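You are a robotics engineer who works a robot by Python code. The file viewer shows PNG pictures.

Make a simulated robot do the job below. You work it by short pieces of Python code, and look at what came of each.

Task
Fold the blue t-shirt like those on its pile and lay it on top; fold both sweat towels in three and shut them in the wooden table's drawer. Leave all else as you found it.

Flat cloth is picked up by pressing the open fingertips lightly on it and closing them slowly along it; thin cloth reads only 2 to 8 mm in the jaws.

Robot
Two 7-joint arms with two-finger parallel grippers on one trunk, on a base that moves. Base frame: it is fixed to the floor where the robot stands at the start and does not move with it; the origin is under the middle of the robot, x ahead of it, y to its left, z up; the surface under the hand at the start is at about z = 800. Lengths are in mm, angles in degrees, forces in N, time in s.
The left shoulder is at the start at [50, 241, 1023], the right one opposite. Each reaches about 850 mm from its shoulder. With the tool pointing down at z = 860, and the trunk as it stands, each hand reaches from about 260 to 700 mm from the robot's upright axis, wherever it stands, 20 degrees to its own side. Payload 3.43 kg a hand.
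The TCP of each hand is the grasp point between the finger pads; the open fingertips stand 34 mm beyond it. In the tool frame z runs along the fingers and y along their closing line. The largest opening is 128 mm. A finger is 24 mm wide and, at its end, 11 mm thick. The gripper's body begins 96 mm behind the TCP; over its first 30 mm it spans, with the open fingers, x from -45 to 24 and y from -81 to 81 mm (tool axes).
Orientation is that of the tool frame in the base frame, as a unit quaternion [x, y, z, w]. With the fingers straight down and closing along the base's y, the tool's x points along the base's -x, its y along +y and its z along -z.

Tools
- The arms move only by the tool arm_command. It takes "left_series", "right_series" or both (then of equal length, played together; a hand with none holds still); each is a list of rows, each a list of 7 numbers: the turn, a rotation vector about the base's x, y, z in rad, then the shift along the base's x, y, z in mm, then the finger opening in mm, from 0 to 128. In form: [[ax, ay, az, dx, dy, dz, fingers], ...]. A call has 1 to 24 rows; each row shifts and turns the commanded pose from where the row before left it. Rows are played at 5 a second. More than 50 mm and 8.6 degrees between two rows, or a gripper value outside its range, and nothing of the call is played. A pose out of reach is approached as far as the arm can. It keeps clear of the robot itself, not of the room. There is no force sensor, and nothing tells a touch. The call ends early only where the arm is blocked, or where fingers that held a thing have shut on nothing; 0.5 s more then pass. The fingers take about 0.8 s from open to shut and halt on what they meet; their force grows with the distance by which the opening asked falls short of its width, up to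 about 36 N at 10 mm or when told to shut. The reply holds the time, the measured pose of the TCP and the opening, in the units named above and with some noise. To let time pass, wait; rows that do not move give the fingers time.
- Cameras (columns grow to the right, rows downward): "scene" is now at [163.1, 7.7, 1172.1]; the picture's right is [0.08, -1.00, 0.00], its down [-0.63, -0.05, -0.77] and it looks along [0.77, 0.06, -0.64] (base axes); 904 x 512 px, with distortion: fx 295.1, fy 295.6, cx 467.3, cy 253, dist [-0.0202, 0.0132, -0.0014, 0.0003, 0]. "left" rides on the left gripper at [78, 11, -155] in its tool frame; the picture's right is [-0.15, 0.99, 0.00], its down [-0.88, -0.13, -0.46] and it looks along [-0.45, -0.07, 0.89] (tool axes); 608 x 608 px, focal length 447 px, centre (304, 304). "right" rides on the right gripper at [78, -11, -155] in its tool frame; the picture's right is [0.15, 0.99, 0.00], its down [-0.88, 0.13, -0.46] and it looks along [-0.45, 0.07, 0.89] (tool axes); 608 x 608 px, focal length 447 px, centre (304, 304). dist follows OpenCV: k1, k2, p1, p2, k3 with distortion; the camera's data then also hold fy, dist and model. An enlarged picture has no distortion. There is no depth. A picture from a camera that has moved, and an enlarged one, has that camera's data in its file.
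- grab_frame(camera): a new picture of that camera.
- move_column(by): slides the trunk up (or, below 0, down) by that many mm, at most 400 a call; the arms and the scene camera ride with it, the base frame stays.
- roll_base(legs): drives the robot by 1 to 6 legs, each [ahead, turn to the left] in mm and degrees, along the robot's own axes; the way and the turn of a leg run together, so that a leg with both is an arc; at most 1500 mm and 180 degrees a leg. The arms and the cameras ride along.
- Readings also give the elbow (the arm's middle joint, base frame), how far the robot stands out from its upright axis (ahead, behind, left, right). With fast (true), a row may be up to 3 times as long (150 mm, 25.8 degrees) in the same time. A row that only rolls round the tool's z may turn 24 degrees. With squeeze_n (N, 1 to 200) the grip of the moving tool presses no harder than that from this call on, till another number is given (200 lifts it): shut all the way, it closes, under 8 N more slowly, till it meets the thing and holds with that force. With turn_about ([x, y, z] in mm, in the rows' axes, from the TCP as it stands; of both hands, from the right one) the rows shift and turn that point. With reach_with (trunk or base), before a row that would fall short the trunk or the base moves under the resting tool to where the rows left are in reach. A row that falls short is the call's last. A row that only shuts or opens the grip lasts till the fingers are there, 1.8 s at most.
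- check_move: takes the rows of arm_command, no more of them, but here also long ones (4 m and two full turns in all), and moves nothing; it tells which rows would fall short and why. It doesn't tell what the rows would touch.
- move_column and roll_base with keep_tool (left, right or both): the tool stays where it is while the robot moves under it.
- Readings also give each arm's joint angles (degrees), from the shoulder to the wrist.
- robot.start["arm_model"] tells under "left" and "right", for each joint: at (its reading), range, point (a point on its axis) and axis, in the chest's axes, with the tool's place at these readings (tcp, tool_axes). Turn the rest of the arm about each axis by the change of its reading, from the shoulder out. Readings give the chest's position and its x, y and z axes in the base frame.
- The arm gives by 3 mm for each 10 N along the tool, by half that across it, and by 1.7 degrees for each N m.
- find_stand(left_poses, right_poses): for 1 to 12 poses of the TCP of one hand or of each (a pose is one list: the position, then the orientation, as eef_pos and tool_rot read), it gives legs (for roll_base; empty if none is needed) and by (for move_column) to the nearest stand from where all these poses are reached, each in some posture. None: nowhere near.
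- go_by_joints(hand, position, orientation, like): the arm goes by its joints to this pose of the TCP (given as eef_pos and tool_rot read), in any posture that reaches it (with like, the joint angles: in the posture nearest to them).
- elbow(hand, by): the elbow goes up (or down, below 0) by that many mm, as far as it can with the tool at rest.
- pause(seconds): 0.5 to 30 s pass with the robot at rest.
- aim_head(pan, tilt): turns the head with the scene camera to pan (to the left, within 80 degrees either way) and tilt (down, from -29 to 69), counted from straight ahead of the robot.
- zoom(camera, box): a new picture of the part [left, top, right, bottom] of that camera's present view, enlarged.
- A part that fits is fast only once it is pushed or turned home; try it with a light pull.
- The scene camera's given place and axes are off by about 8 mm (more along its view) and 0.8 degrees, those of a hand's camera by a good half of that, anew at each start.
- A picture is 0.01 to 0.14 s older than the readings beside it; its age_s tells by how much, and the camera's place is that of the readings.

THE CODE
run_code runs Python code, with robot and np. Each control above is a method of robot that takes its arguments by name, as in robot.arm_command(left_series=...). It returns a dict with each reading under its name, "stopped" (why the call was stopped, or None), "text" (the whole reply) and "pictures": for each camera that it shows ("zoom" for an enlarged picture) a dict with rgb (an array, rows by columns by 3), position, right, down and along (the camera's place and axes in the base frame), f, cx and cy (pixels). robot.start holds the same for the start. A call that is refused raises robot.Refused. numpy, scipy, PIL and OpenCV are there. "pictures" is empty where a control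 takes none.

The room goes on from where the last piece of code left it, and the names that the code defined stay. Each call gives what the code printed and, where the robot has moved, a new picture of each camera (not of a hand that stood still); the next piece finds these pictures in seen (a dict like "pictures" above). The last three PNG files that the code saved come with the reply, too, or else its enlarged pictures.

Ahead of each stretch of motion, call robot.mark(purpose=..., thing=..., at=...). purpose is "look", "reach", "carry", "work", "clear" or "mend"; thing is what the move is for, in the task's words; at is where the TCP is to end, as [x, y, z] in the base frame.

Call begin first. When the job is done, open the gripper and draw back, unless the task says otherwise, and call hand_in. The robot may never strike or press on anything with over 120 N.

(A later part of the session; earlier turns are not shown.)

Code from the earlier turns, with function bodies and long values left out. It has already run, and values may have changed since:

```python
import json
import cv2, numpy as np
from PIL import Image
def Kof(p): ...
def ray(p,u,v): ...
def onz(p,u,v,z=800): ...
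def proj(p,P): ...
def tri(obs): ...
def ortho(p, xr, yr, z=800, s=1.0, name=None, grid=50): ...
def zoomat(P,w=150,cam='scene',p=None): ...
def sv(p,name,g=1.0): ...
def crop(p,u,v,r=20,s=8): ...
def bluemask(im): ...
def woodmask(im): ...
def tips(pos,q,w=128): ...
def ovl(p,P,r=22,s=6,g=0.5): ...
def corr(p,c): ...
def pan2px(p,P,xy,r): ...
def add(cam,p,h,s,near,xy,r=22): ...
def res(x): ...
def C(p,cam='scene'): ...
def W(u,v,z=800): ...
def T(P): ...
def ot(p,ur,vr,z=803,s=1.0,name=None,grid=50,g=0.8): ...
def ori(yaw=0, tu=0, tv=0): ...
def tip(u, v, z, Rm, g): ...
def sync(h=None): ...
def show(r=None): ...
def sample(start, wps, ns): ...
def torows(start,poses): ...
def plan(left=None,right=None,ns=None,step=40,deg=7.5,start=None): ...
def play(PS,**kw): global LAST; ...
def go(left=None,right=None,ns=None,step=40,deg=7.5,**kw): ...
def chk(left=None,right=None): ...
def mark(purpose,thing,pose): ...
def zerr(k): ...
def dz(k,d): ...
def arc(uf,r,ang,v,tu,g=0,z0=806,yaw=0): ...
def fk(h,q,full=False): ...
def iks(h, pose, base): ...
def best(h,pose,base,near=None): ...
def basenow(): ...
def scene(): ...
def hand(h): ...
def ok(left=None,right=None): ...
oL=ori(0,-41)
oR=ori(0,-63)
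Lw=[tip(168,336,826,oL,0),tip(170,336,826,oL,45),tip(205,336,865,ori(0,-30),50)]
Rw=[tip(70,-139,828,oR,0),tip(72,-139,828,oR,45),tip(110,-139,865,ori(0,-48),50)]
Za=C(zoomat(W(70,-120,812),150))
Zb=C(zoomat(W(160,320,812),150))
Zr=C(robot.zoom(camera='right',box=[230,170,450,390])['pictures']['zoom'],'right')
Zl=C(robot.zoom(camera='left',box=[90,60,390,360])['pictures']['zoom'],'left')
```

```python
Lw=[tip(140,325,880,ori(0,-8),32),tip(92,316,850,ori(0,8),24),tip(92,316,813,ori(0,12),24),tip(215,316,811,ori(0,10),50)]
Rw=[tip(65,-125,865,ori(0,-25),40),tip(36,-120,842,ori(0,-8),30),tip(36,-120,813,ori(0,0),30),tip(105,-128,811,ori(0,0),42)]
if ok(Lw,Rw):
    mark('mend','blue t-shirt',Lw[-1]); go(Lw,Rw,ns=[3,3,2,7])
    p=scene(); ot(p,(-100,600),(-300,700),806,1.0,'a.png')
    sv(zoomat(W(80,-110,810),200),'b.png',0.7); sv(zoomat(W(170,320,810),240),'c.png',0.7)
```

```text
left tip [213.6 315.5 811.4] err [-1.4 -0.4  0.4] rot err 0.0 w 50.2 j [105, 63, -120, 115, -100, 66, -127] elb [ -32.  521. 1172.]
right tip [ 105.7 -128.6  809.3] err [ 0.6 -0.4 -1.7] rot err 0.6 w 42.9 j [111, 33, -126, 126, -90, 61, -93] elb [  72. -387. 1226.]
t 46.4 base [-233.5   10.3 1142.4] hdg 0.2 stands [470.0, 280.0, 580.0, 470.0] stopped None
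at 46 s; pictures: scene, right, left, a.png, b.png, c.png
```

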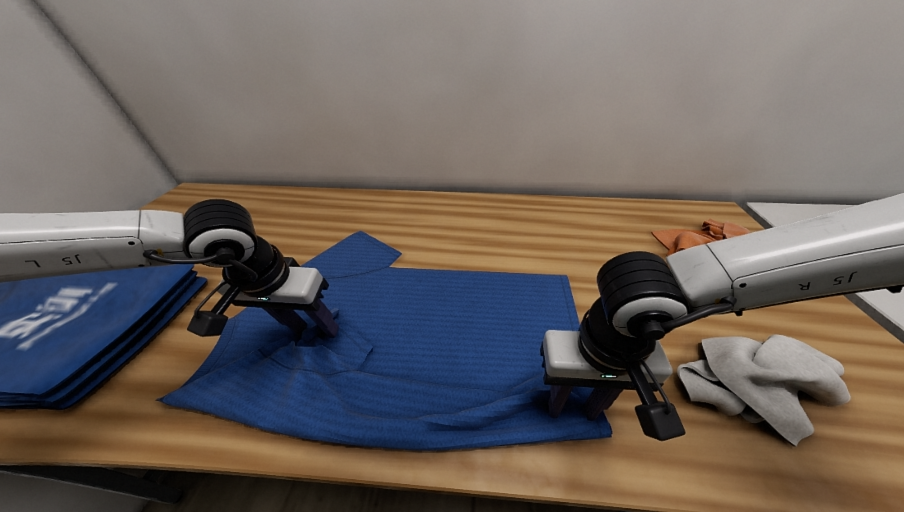

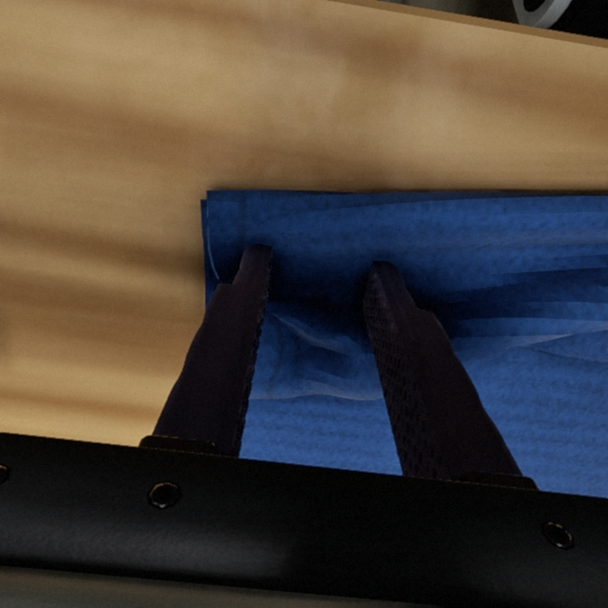

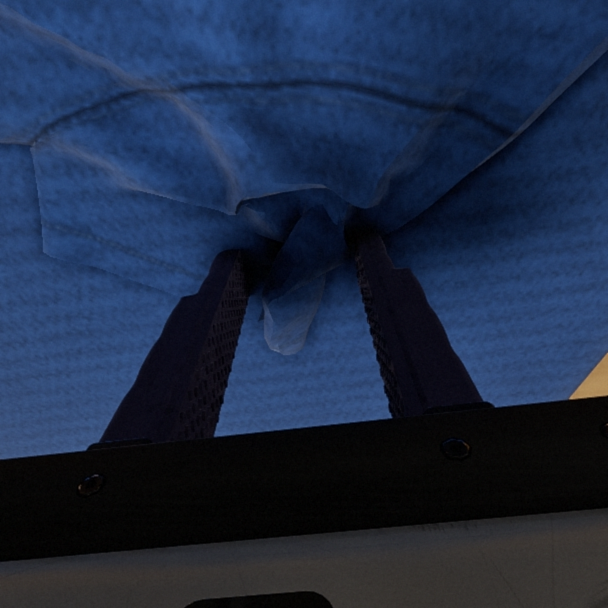

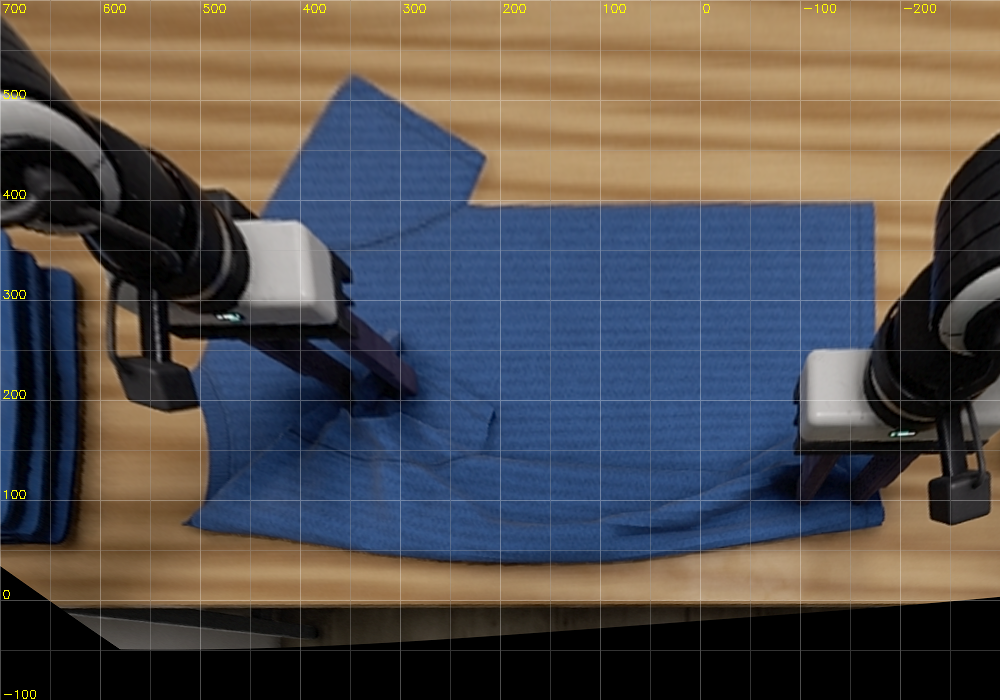

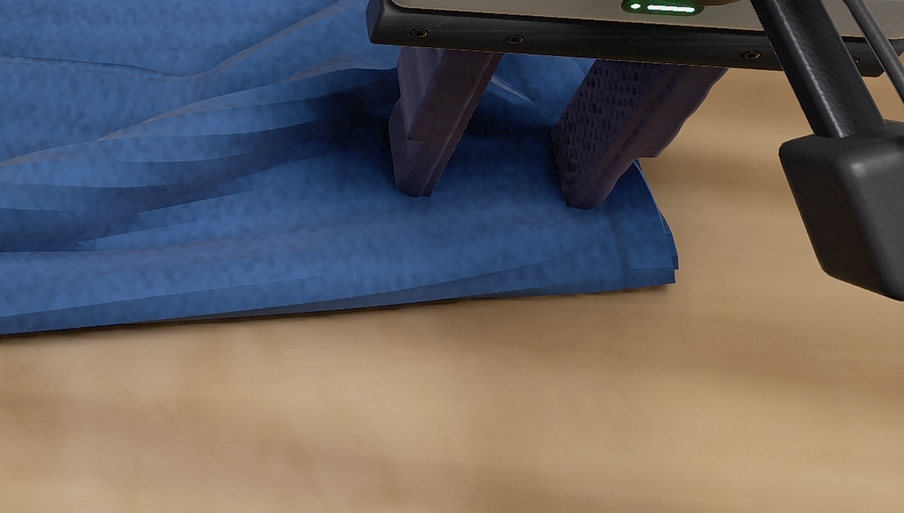

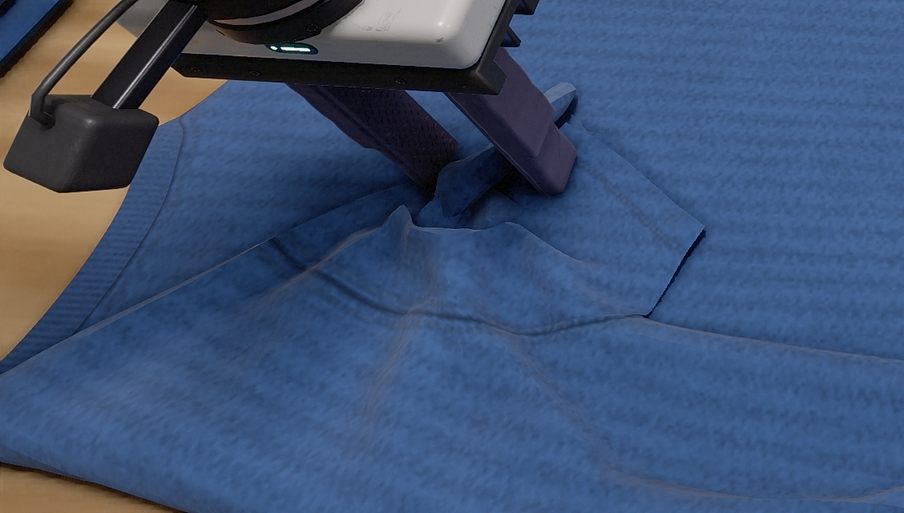

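```python
Lw=[tip(215,316,850,ori(0,8),50),tip(190,335,915,ori(0,-5),50)]
Rw=[tip(78,-128,810,ori(0,0),42),tip(50,-128,810,ori(0,0),42)]
if ok(Lw,Rw):
    mark('mend','blue t-shirt',Rw[-1]); go(Lw,Rw,ns=[3,3])
    p=scene(); ot(p,(-100,600),(-300,700),806,1.0,'a.png')
    sv(zoomat(W(80,-90,810),240),'b.png',0.7); sv(zoomat(W(150,340,810),280),'c.png',0.7)
```

```text
left tip [188.7 334.6 915.7] err [-1.2 -0.3  0.7] rot err 0.2 w 50.2 j [114, 61, -112, 104, -76, 90, -140] elb [ -29.  514. 1202.]
right tip [  50.8 -128.6  808. ] err [ 0.8 -0.4 -2. ] rot err 0.5 w 41.9 j [111, 34, -126, 136, -95, 61, -82] elb [  72. -388. 1225.]
t 48.1 base [-233.4   10.3 1142.4] hdg 0.2 stands [500.0, 280.0, 570.0, 470.0] stopped None
at 48 s; pictures: scene, right, left, a.png, b.png, c.png
```

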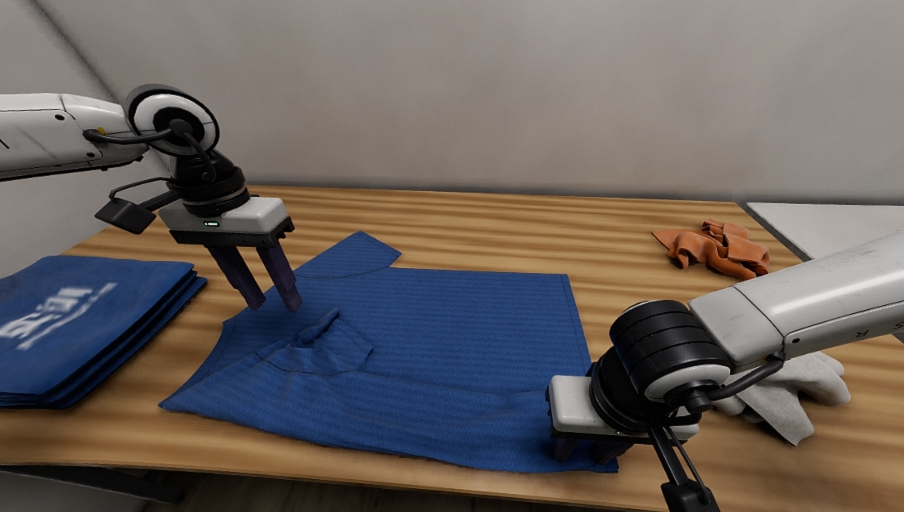

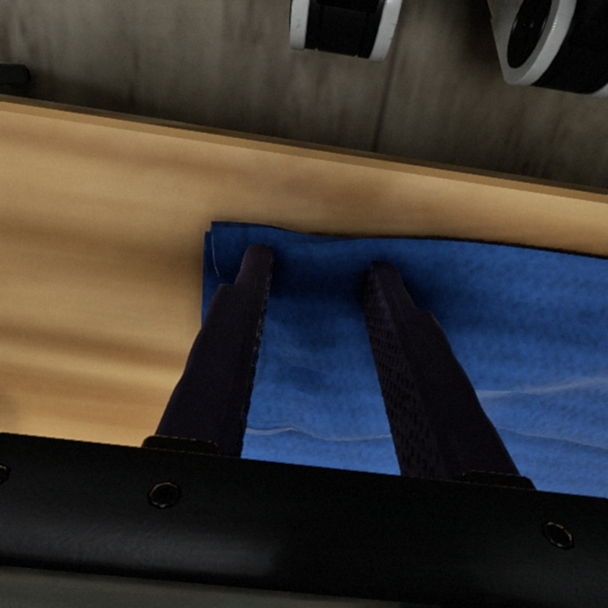

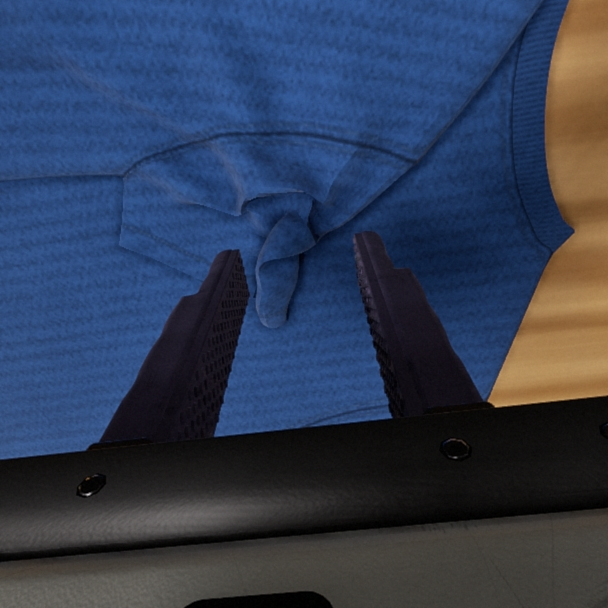

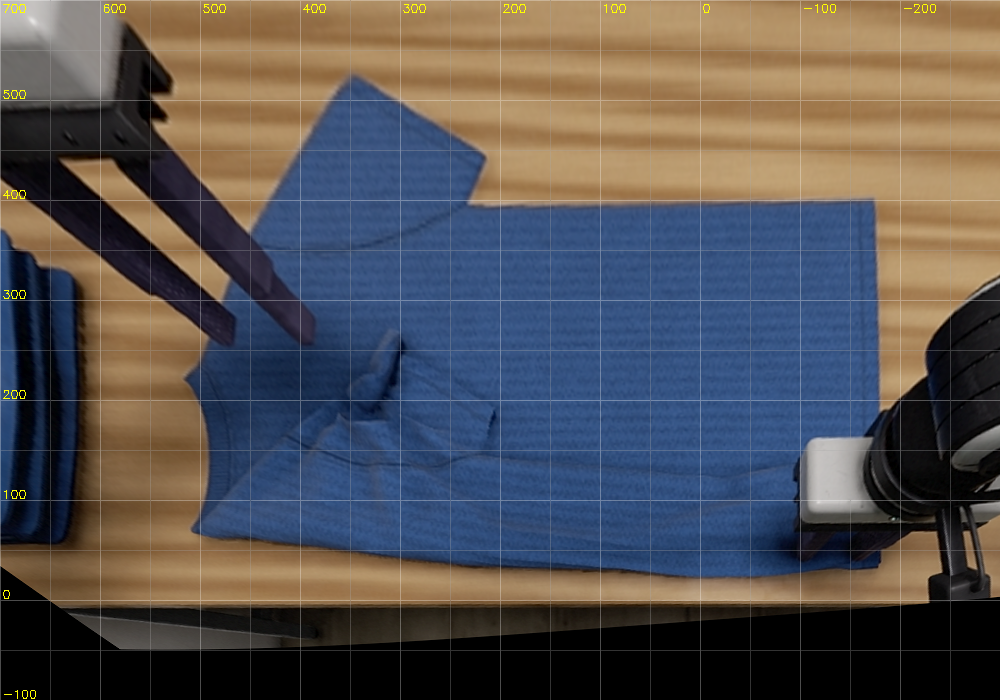

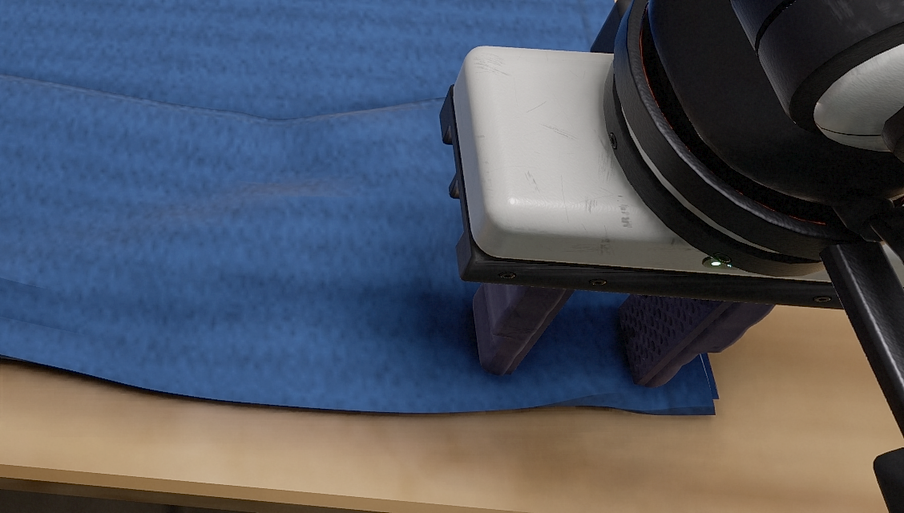

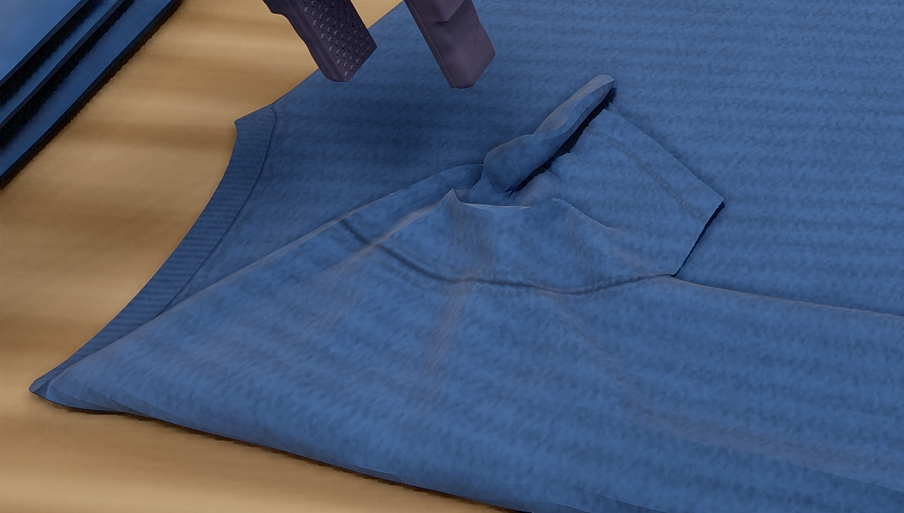

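```python
Zb=C(zoomat(W(220,310,812),150))
Zl=C(robot.zoom(camera='left',box=[170,150,370,350])['pictures']['zoom'],'left')
sv(Zb,'a.png',0.6); sv(Zl,'b.png',0.6)
b=basenow()
for P,tu in (((240,305,815),0),((240,305,815),10),((60,370,1010),-20),((-70,375,965),-30),((-90,375,950),-35),((-90,375,950),-20),((255,350,815),0)):
    print(P,tu,best('left',tip(*P,ori(0,tu),0),b))
```

```text
(240, 305, 815) 0 (35, [93, 54, -104, 98, -90, 78, -137], [13, 492, 1147], 431)
(240, 305, 815) 10 (35, [79, 61, -88, 109, -105, 78, -131], [-21, 514, 1111], 386)
(60, 370, 1010) -20 (8, [150, 66, -138, 111, -56, 107, -143], [-102, 530, 1254], 377)
(-70, 375, 965) -30 (-5, [132, 90, -119, 132, -58, 120, -129], [-165, 562, 1147], 284)
(-90, 375, 950) -35 (-1, [16, 94, -11, 133, -59, 116, -132], [-171, 561, 1166], 279)
(-90, 375, 950) -20 (-120, [-71, -143, -90, 143, 53, 80, 78], [62, 81, 1225], 232)
(255, 350, 815) 0 (27, [92, 57, -103, 92, -89, 79, -145], [2, 501, 1144], 454)
at 48 s; pictures: a.png, b.png
```

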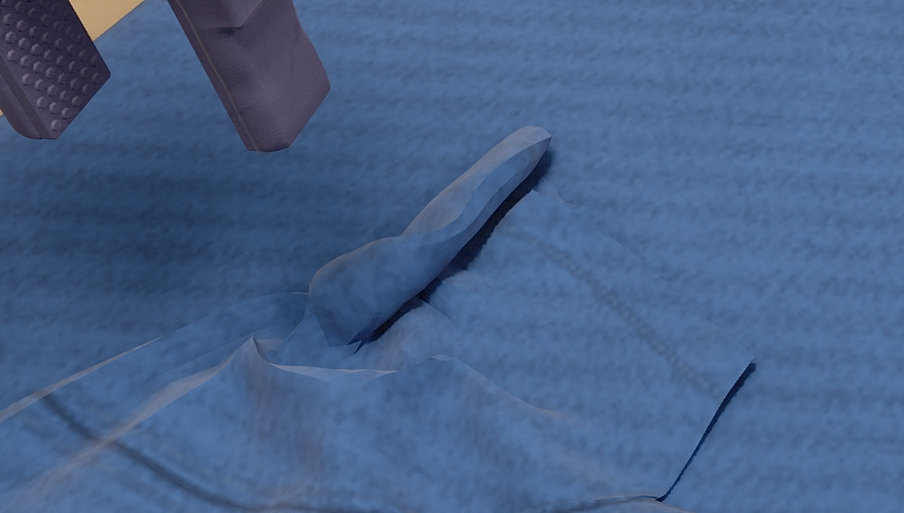

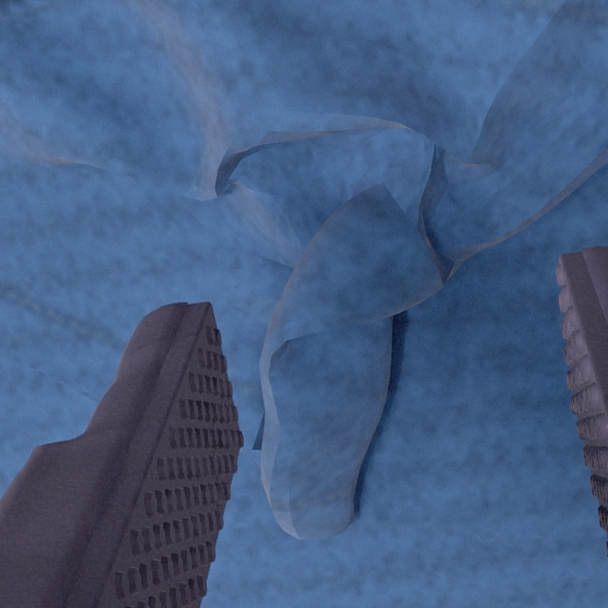

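```python
Lw=[tip(124,375,850,ori(-4,-4),88),tip(122,376,808,ori(-4,0),88),tip(122,376,808,ori(-4,0),88),tip(56,386,808,ori(6,0),88)]
Rw=[tip(50,-128,835,ori(0,0),42),tip(90,-130,880,ori(0,0),42),tip(100,-131,888,ori(0,0),42),tip(200,-140,900,ori(0,0),42)]
if ok(Lw,Rw):
    mark('mend','blue t-shirt',Lw[-1]); go(Lw,Rw,ns=[3,3,1,7])
    p=scene(); ot(p,(-100,600),(-300,700),806,1.0,'a.png')
    sv(zoomat(W(80,-90,810),240),'b.png',0.7); sv(zoomat(W(150,340,810),280),'c.png',0.7)
```

```text
left tip [ 54.9 385.4 808.6] err [-0.9 -0.5  0.6] rot err 0.5 w 88.1 j [105, 93, -120, 132, -100, 80, -134] elb [-181.  562. 1134.]
right tip [ 199.4 -140.7  898.7] err [-0.5 -0.4 -1.3] rot err 0.5 w 41.9 j [116, 34, -118, 107, -72, 73, -116] elb [  60. -392. 1252.]
t 51.9 base [-233.6   10.2 1142.8] hdg 0.2 stands [480.0, 280.0, 620.0, 470.0] stopped None
at 52 s; pictures: scene, right, left, a.png, b.png, c.png
```

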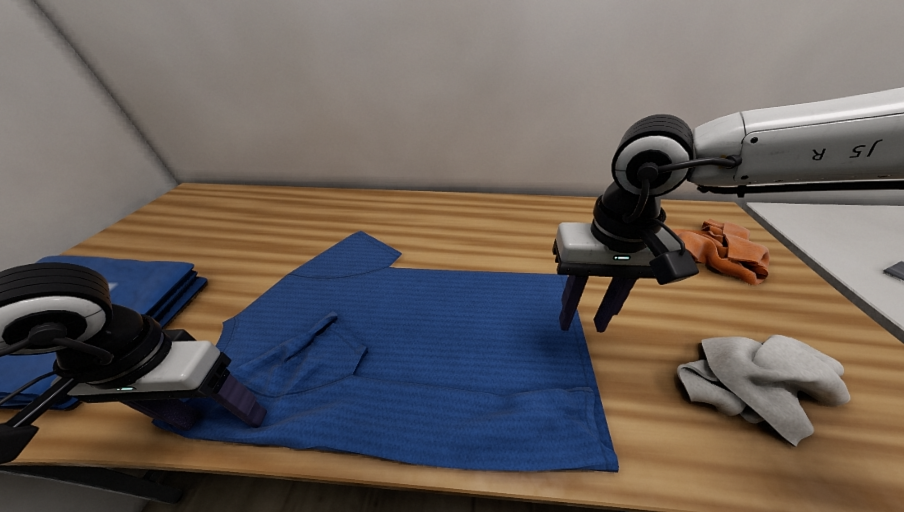

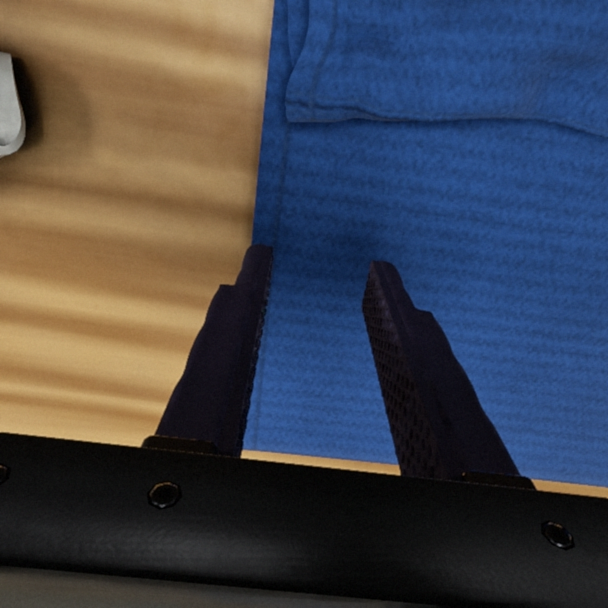

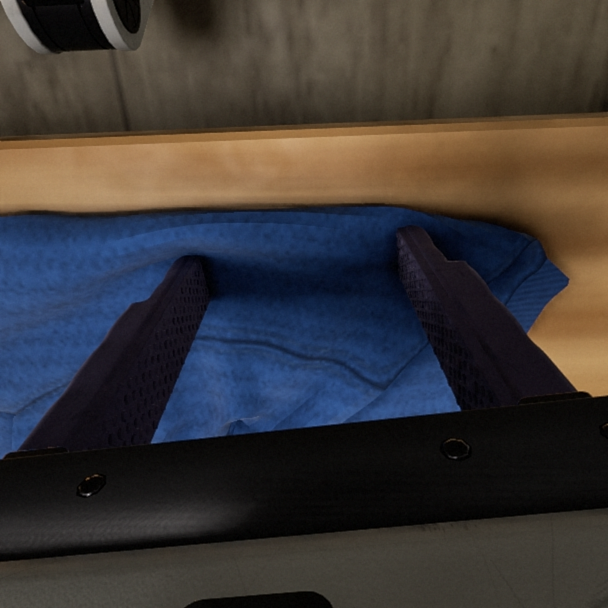

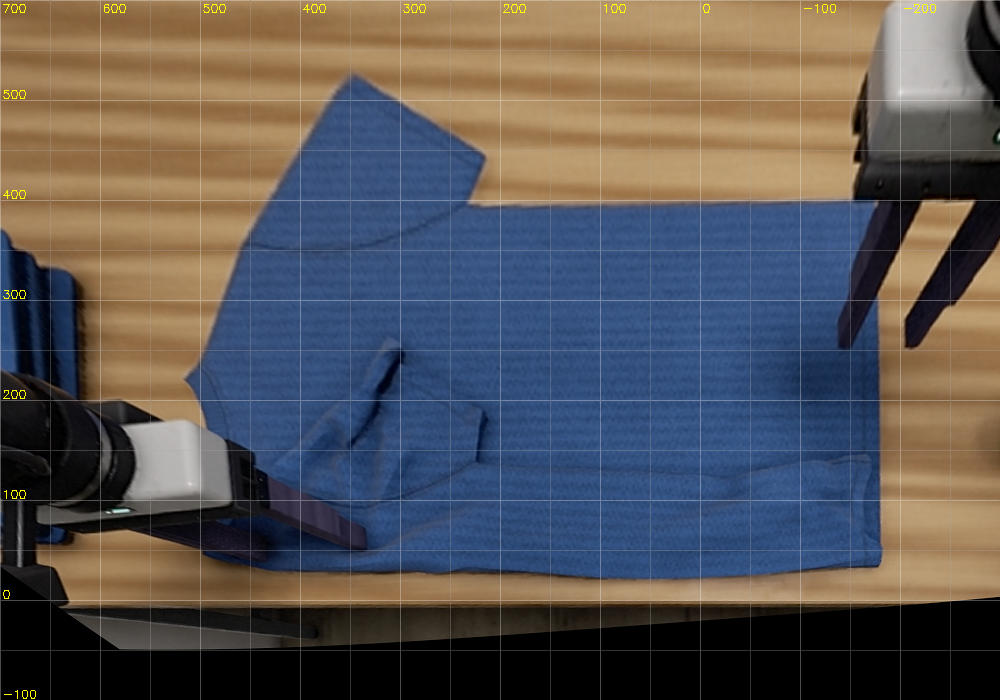

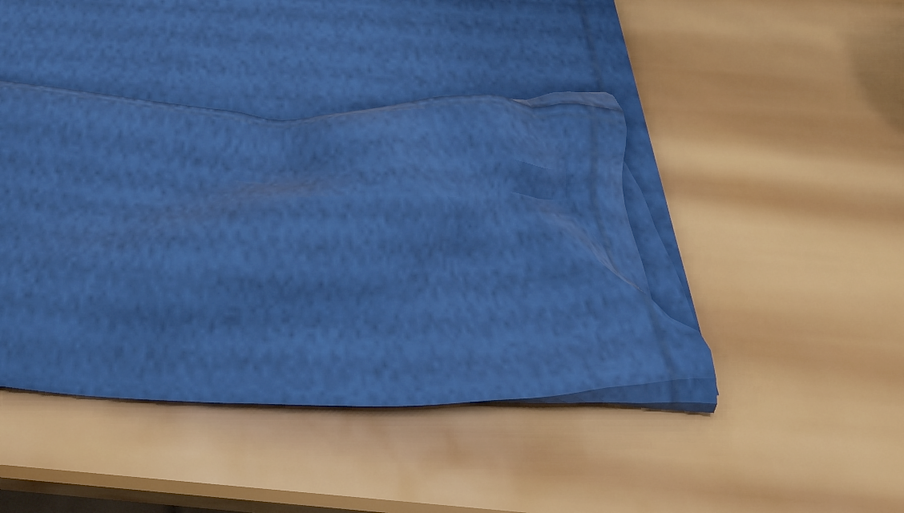

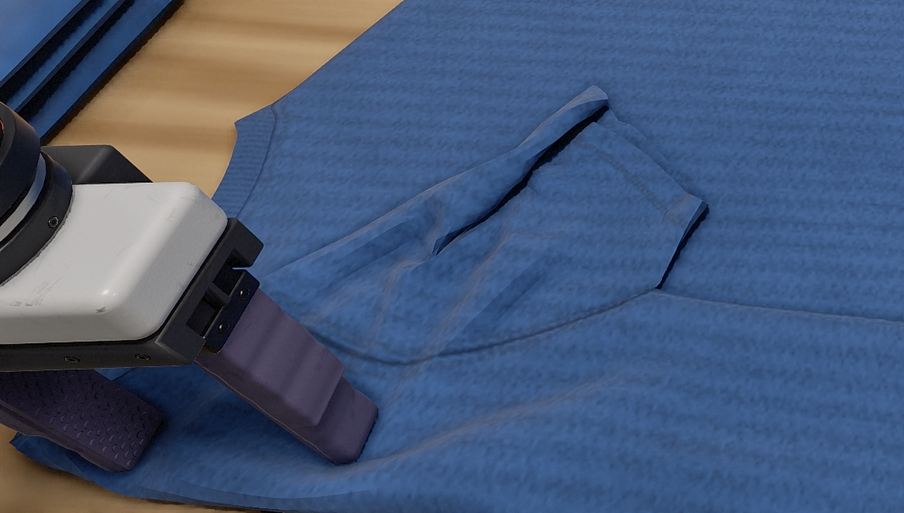

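```python
import os
fs=sorted(os.listdir('.')); print(fs[-45:])
f=[a for a in fs if 'right' in a]; im=Image.open(f[-1]); print(im.info)
for D,hd,z in ((233,0,1143),(233,0,1075),(210,-12,1075),(200,-12,1075),(200,-15,1075)):
    b=(-D,10,z,hd); print(b)
    for yaw in (90,-90):
        print('  ',yaw,best('left',tip(490,325,801,ori(yaw,3),0),b),best('right',tip(385,-150,801,ori(yaw,3),0),b))
```

```text
['.link', '.mark', '.new', '.shown', 'a.png', 'b.png', 'c.png', 'now.json', 'o_left.png', 'o_right.png', 'o_scene.png', 'pics', 'printed.txt']
{}
(-233, 10, 1143, 0)
   90 (-99, None, None, 667) (40, [89, 17, -104, 53, -84, 75, 126], [119, -303, 1131], 564)
   -90 (-99, None, None, 667) (40, [89, 17, -104, 53, -84, 75, -54], [119, -303, 1131], 564)
(-233, 10, 1075, 0)
   90 (-99, None, None, 663) (37, [98, 17, -110, 55, -75, 78, 125], [116, -305, 1112], 560)
   -90 (-99, None, None, 663) (37, [98, 17, -110, 55, -75, 78, -55], [116, -305, 1112], 560)
(-210, 10, 1075, -12)
   90 (33, [96, 37, -111, 35, -73, 81, -82], [177, 350, 1096], 594) (22, [90, -1, -90, 39, -91, 87, 118], [97, -274, 1073], 588)
   -90 (33, [96, 37, -111, 35, -73, 81, 98], [177, 350, 1096], 594) (22, [90, -1, -90, 39, -91, 87, -62], [97, -274, 1073], 588)
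(-200, 10, 1075, -12)
   90 (35, [97, 40, -111, 42, -74, 80, -78], [180, 367, 1100], 584) (25, [90, 2, -91, 45, -91, 87, 122], [105, -290, 1075], 579)
   -90 (35, [97, 40, -111, 42, -74, 80, 102], [180, 367, 1100], 584) (25, [90, 2, -91, 45, -91, 87, -58], [105, -290, 1075], 579)
(-200, 10, 1075, -15)
   90 (35, [99, 47, -112, 48, -76, 80, -76], [182, 379, 1102], 573) (18, [90, -5, -91, 37, -91, 87, 117], [95, -269, 1074], 591)
   -90 (35, [99, 47, -112, 48, -76, 80, 104], [182, 379, 1102], 573) (18, [90, -5, -91, 37, -91, 87, -63], [95, -269, 1074], 591)
at 52 s; pictures: none, as the robot has not moved
```

```python
fs=sorted(os.listdir('pics')); print(fs)
```

```text
['000_left.json', '000_left.png', '000_right.json', '000_right.png', '000_scene.json', '000_scene.png', '001_left.json', '001_left.png', '001_right.json', '001_right.png', '001_scene.json', '001_scene.png', '002_zoom.json', '002_zoom.png', '003_zoom.json', '003_zoom.png', '004_zoom.json', '004_zoom.png', '006_scene.json', '006_scene.png', '007_zoom.json', '007_zoom.png', '008_left.json', '008_left.png', '008_right.json', '008_right.png', '008_scene.json', '008_scene.png', '009_zoom.json', '009_zoom.png', '011_left.json', '011_left.png', '011_right.json', '011_right.png', '011_scene.json', '011_scene.png', '012_zoom.json', '012_zoom.png', '013_zoom.json', '013_zoom.png', '015_scene.json', '015_scene.png', '016_left.json', '016_left.png', '016_right.json', '016_right.png', '016_scene.json', '016_scene.png', '018_left.json', '018_left.png', '018_right.json', '018_right.png', '018_scene.json', '018_scene.png', '021_left.json', '021_left.png', '021_right.json', '021_right.png', '021_scene.json', '021_scene.png', '022_scene.json', '022_scene.png', '023_zoom.json', '023_zoom.png', '025_left.json', '025_left.png',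 '025_right.json', '025_right.png', '025_scene.json', '025_scene.png', '027_scene.json', '027_scene.png', '028_zoom.json', '028_zoom.png', '029_scene.json', '029_scene.png', '030_zoom.json', '030_zoom.png', '031_left.json', '031_left.png', '031_right.json', '031_right.png', '031_scene.json', '031_scene.png', '033_scene.json', '033_scene.png', '034_left.json', '034_left.png', '034_right.json', '034_right.png', '034_scene.json', '034_scene.png', '037_left.json', '037_left.png', '037_right.json', '037_right.png', '037_scene.json', '037_scene.png', '040_left.json', '040_left.png', '040_right.json', '040_right.png', '040_scene.json', '040_scene.png', '041_scene.json', '041_scene.png', '043_left.json', '043_left.png', '043_right.json', '043_right.png', '043_scene.json', '043_scene.png', '045_scene.json', '045_scene.png', '046_scene.json', '046_scene.png', '047_zoom.json', '047_zoom.png', '048_scene.json', '048_scene.png', '049_zoom.json', '049_zoom.png', '050_left.json', '050_left.png', '050_right.json', '050_right.png', '050_scene.json', '050_scene.png', '053_scene.json', '053_scene.png', '054_scene.json', '054_scene.png', '055_zoom.json', '055_zoom.png', '056_scene.json', '056_scene.png', '057_zoom.json', '057_zoom.png', '058_left.json', '058_left.png', '058_right.json', '058_right.png', '058_scene.json', '058_scene.png', '062_scene.json', '062_scene.png', '063_scene.json', '063_scene.png', '064_zoom.json', '064_zoom.png', '065_scene.json', '065_scene.png', '066_zoom.json', '066_zoom.png', '067_left.json', '067_left.png', '067_right.json', '067_right.png', '067_scene.json', '067_scene.png', '068_scene.json', '068_scene.png', '069_left.json', '069_left.png', '070_right.json', '070_right.png', '071_scene.json', '071_scene.png', '072_zoom.json', '072_zoom.png', '073_scene.json',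 '073_scene.png', '074_zoom.json', '074_zoom.png', '075_zoom.json', '075_zoom.png', '076_zoom.json', '076_zoom.png', '079_scene.json', '079_scene.png', '080_scene.json', '080_scene.png', '081_zoom.json', '081_zoom.png', '082_scene.json', '082_scene.png', '083_zoom.json', '083_zoom.png', '084_left.json', '084_left.png', '084_right.json', '084_right.png', '084_scene.json', '084_scene.png', '087_scene.json', '087_scene.png', '088_scene.json', '088_scene.png', '089_zoom.json', '089_zoom.png', '090_scene.json', '090_scene.png', '091_zoom.json', '091_zoom.png', '092_left.json', '092_left.png', '092_right.json', '092_right.png', '092_scene.json', '092_scene.png', '093_scene.json', '093_scene.png', '094_zoom.json', '094_zoom.png', '095_zoom.json', '095_zoom.png', '098_scene.json', '098_scene.png', '099_scene.json', '099_scene.png', '100_zoom.json', '100_zoom.png', '101_scene.json', '101_scene.png', '102_zoom.json', '102_zoom.png', '103_left.json', '103_left.png', '103_right.json', '103_right.png', '103_scene.json', '103_scene.png']
at 52 s; pictures: none, as the robot has not moved
```

```python
def load(n):
    j=json.load(open('pics/%s.json'%n)); p={k:(np.array(v) if isinstance(v,list) else v) for k,v in j.items()}
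    p['rgb']=np.array(Image.open('pics/%s.png'%n).convert('RGB')); return C(p,n.split('_')[1] if 'zoom' not in n else 'scene')
Q=[load(n) for n in ('050_right','058_right','067_right','058_left')]
for q in Q: print(T(q['position']))
ims=[cv2.resize(q['rgb'][0:260,260:608],None,fx=2,fy=2,interpolation=cv2.INTER_CUBIC) for q in Q[:3]]+[cv2.resize(Q[3]['rgb'][0:260,0:348],None,fx=2,fy=2)]
sv(np.vstack([np.hstack(ims[:2]),np.hstack(ims[2:])]),'a.png',0.55)
```

```text
[ 203.6 -148.7  987.9]
[ 177.8 -151.7  970.3]
[ 192.9 -155.9 1040.8]
[ 218.  347. 1012.]
at 52 s; pictures: a.png
```

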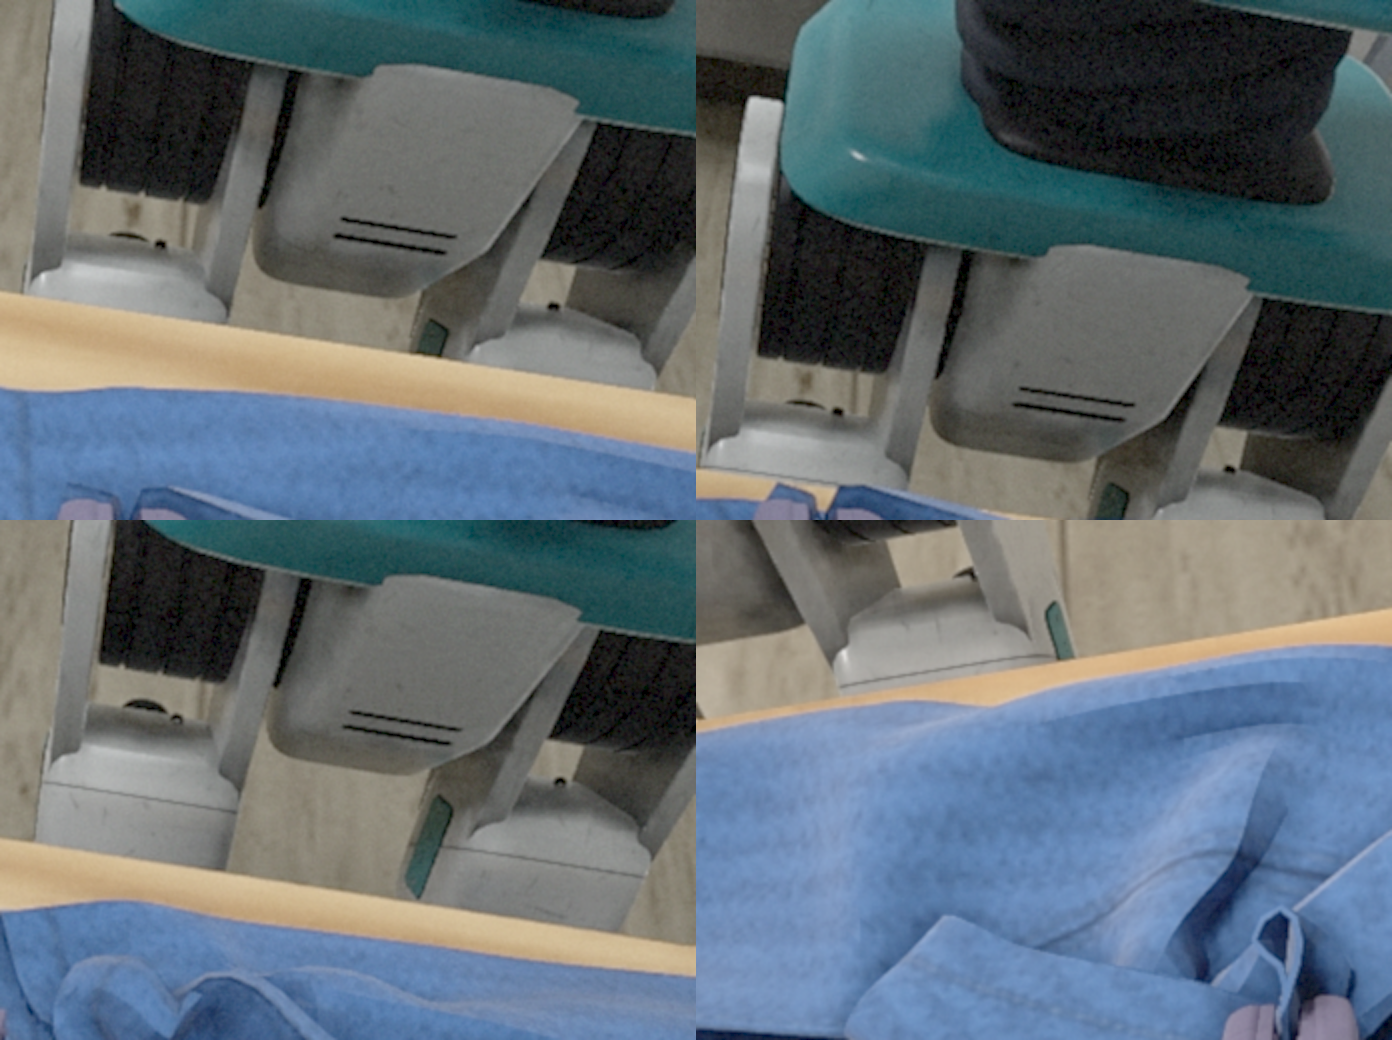

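```python
def px(i,x,y):
    ox=(0,696,0,696)[i];oy=(0,0,520,520)[i]
    return (Q[i],(x-ox)/2-0.25+(260 if i<3 else 0),(y-oy)/2-0.25)
for nm,o in (('plate top',[px(0,578,102),px(1,1250,279),px(2,580,611)]),('plate top r',[px(0,372,76),px(1,1048,256),px(2,383,585)]),('slot',[px(0,456,238),px(1,1134,406),px(2,461,730)]),
  ('tag top',[px(0,431,319),px(1,1111,483),px(2,438,796)]),('bolt',[px(0,553,307),px(1,1230,469),px(2,560,781)])):
    X,rr=tri(o); print(nm,T(X),rr)
```

```text
plate top [-182.8   50.2  778.8] [1.1 1.3 0.2]
plate top r [-182.6  -37.7  774.7] [0.8 1.  0.5]
slot [-193.8   38.   697.4] [1.  1.5 0.6]
tag top [-230.9   68.3  612.4] [0.9 1.3 0.5]
bolt [-262.7  153.2  610.1] [1.5 2.  0.7]
at 52 s; pictures: none, as the robot has not moved
```

```python
YL=ori(90,2); YR=ori(-90,0)
Lw=[tip(60,386,845,ori(8,0),80),tip(230,365,880,ori(50,2),50),tip(372,372,850,ori(94,2),36)]
Rw=[tip(210,-140,895,ori(-10,0),40),tip(250,-135,878,ori(-50,0),38),tip(287,-128,850,ori(-86,0),36)]
if ok(Lw,Rw):
    mark('reach','blue t-shirt',tip(500,343,802,YL,34))
    if go(Lw,Rw,ns=[2,6,6]):
        LAST=robot.roll_base(legs=[[100,-4]]); sync(); show()
        p=scene(); ot(p,(0,650),(-300,700),803,1.0,'a.png')
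```

```text
left tip [369.9 371.4 850.6] err [-2.  -0.5  0.6] rot err 0.3 w 35.6 j [98, 38, -114, 55, -74, 77, -71] elb [  70.  428. 1172.]
right tip [ 286.8 -128.1  848.2] err [ 0.  -0.1 -1.8] rot err 0.4 w 35.6 j [110, 22, -127, 83, -65, 66, -44] elb [  97. -328. 1234.]
t 55.2 base [-233.6   10.3 1142.6] hdg 0.2 stands [670.0, 280.0, 480.0, 410.0] stopped None
left tip [493.2 324.5 850. ] err [0. 0. 0.] rot err 0.0 w 35.6 j [98, 38, -114, 55, -74, 77, -71] elb [ 197.  401. 1173.]
right tip [ 374.5 -167.8  848.1] err [0. 0. 0.] rot err 0.0 w 35.6 j [110, 22, -127, 83, -65, 66, -44] elb [ 171. -355. 1234.]
t 56.5 base [-134.6    7.  1142.6] hdg -3.9 stands [670.0, 280.0, 480.0, 410.0] stopped None
at 57 s; pictures: scene, right, left, a.png
```

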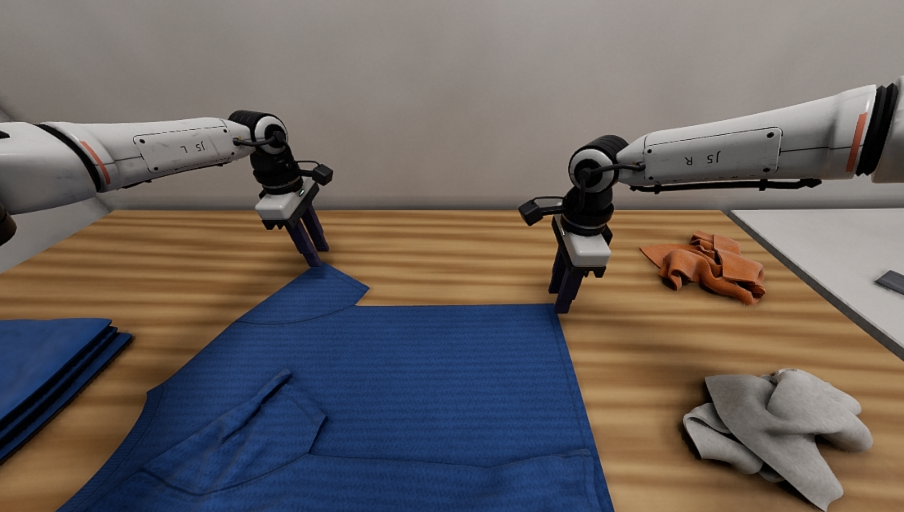

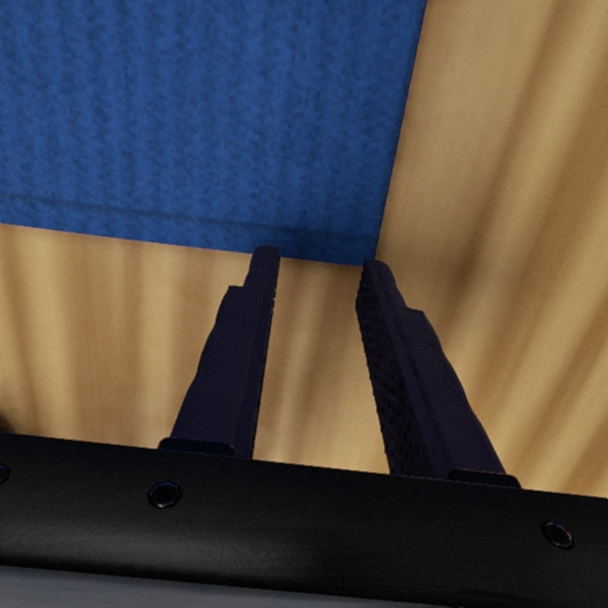

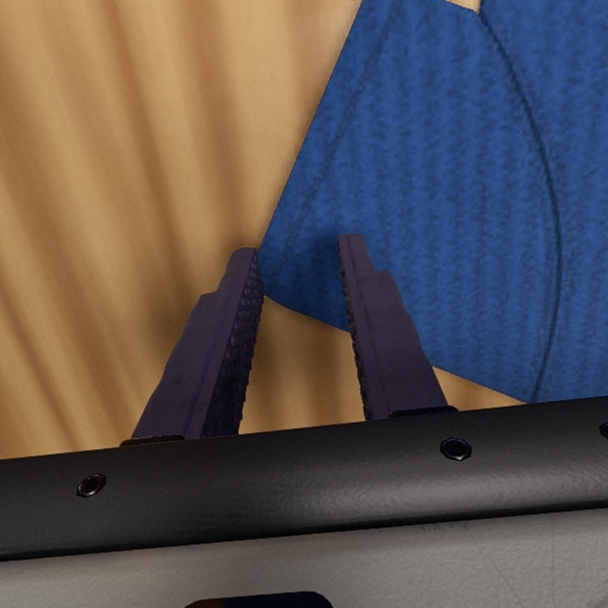

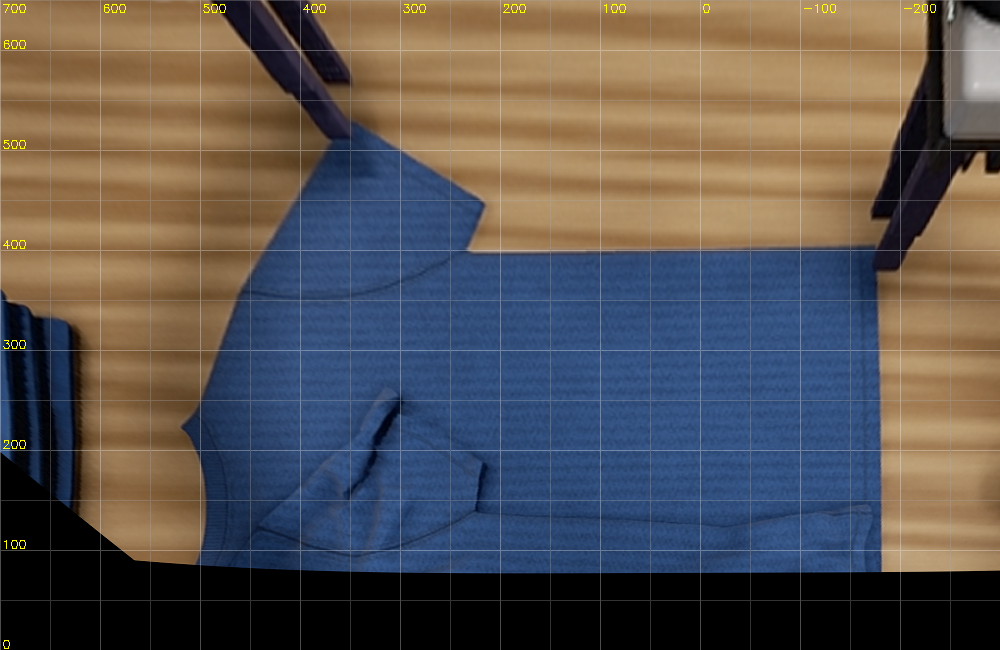

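```python
print(T(onz(C(seen['right'],'right'),378,266,802)),T(onz(C(seen['left'],'left'),264,294,802)),T(onz(C(seen['left'],'left'),261,246,802)))
YL=ori(90,0)
Lw=[tip(499,343,818,YL,36),tip(499,343,800.5,YL,36)]
Rw=[tip(380,-158,818,YR,36),tip(380,-158,800.5,YR,36)]
if ok(Lw,Rw):
    mark('reach','blue t-shirt',Lw[-1]); go(Lw,Rw,ns=[2,2])
```

```text
[ 407.8 -177.3  802. ] [521.3 359.3 802. ] [517.4 329.7 802. ]
left tip [499.5 343.2 802.6] err [0.4 0.4 2.1] rot err 0.4 w 35.6 j [91, 34, -113, 44, -73, 75, -79] elb [ 210.  384. 1141.]
right tip [ 379.9 -157.9  802.7] err [-0.1  0.1  2.2] rot err 0.2 w 35.6 j [103, 20, -124, 80, -71, 64, -42] elb [ 184. -347. 1200.]
t 57.6 base [-135.1    7.  1143.2] hdg -3.9 stands [680.0, 280.0, 470.0, 400.0] stopped None
at 58 s; pictures: scene, right, left
```

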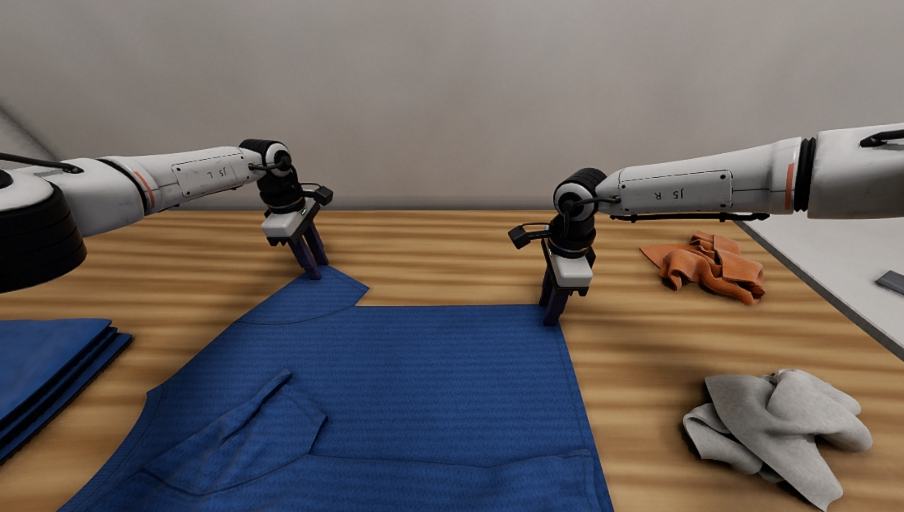

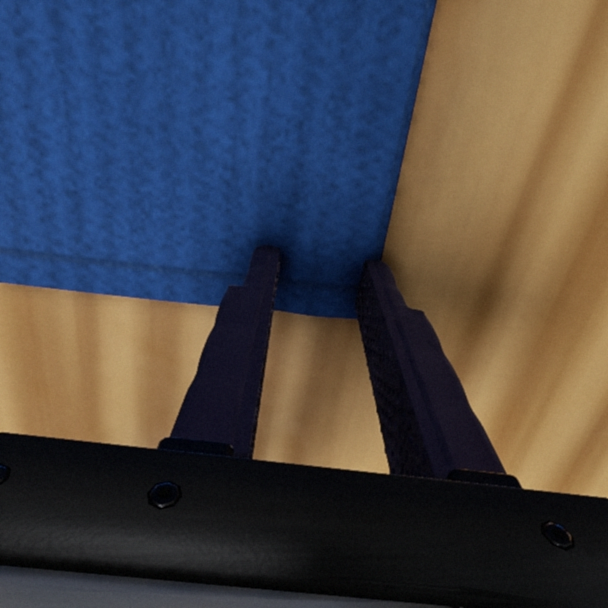

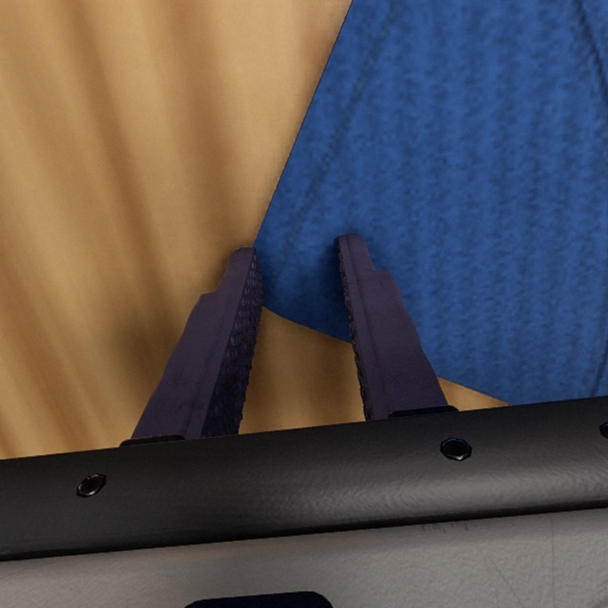

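```python
mark('work','blue t-shirt',tip(484,343,801,YL,0))
go([tip(488,343,800.7,YL,12),tip(484,343,801,YL,0),tip(484,343,801,YL,0)],[tip(369,-158,800.7,YR,12),tip(365,-158,801,YR,0),tip(365,-158,801,YR,0)],ns=[4,1,1])
print(LAST['left_gripper_width'],LAST['right_gripper_width'])
sv(zoomat(W(480,340,810),150),'a.png',0.7); sv(zoomat(W(365,-158,810),150),'b.png',0.7)
```

```text
left tip [485.1 342.3 803. ] err [ 0.8 -0.8  2. ] rot err 0.5 w 3.3 j [93, 38, -114, 53, -75, 74, -74] elb [ 199.  403. 1149.]
right tip [ 365.8 -157.6  802.8] err [0.8 0.3 1.8] rot err 0.2 w 5.6 j [104, 22, -125, 84, -72, 63, -40] elb [ 180. -354. 1204.]
t 58.9 base [-135.1    6.9 1142.8] hdg -3.9 stands [660.0, 280.0, 480.0, 410.0] stopped None
3.3 5.6
at 59 s; pictures: scene, right, left, a.png, b.png
```

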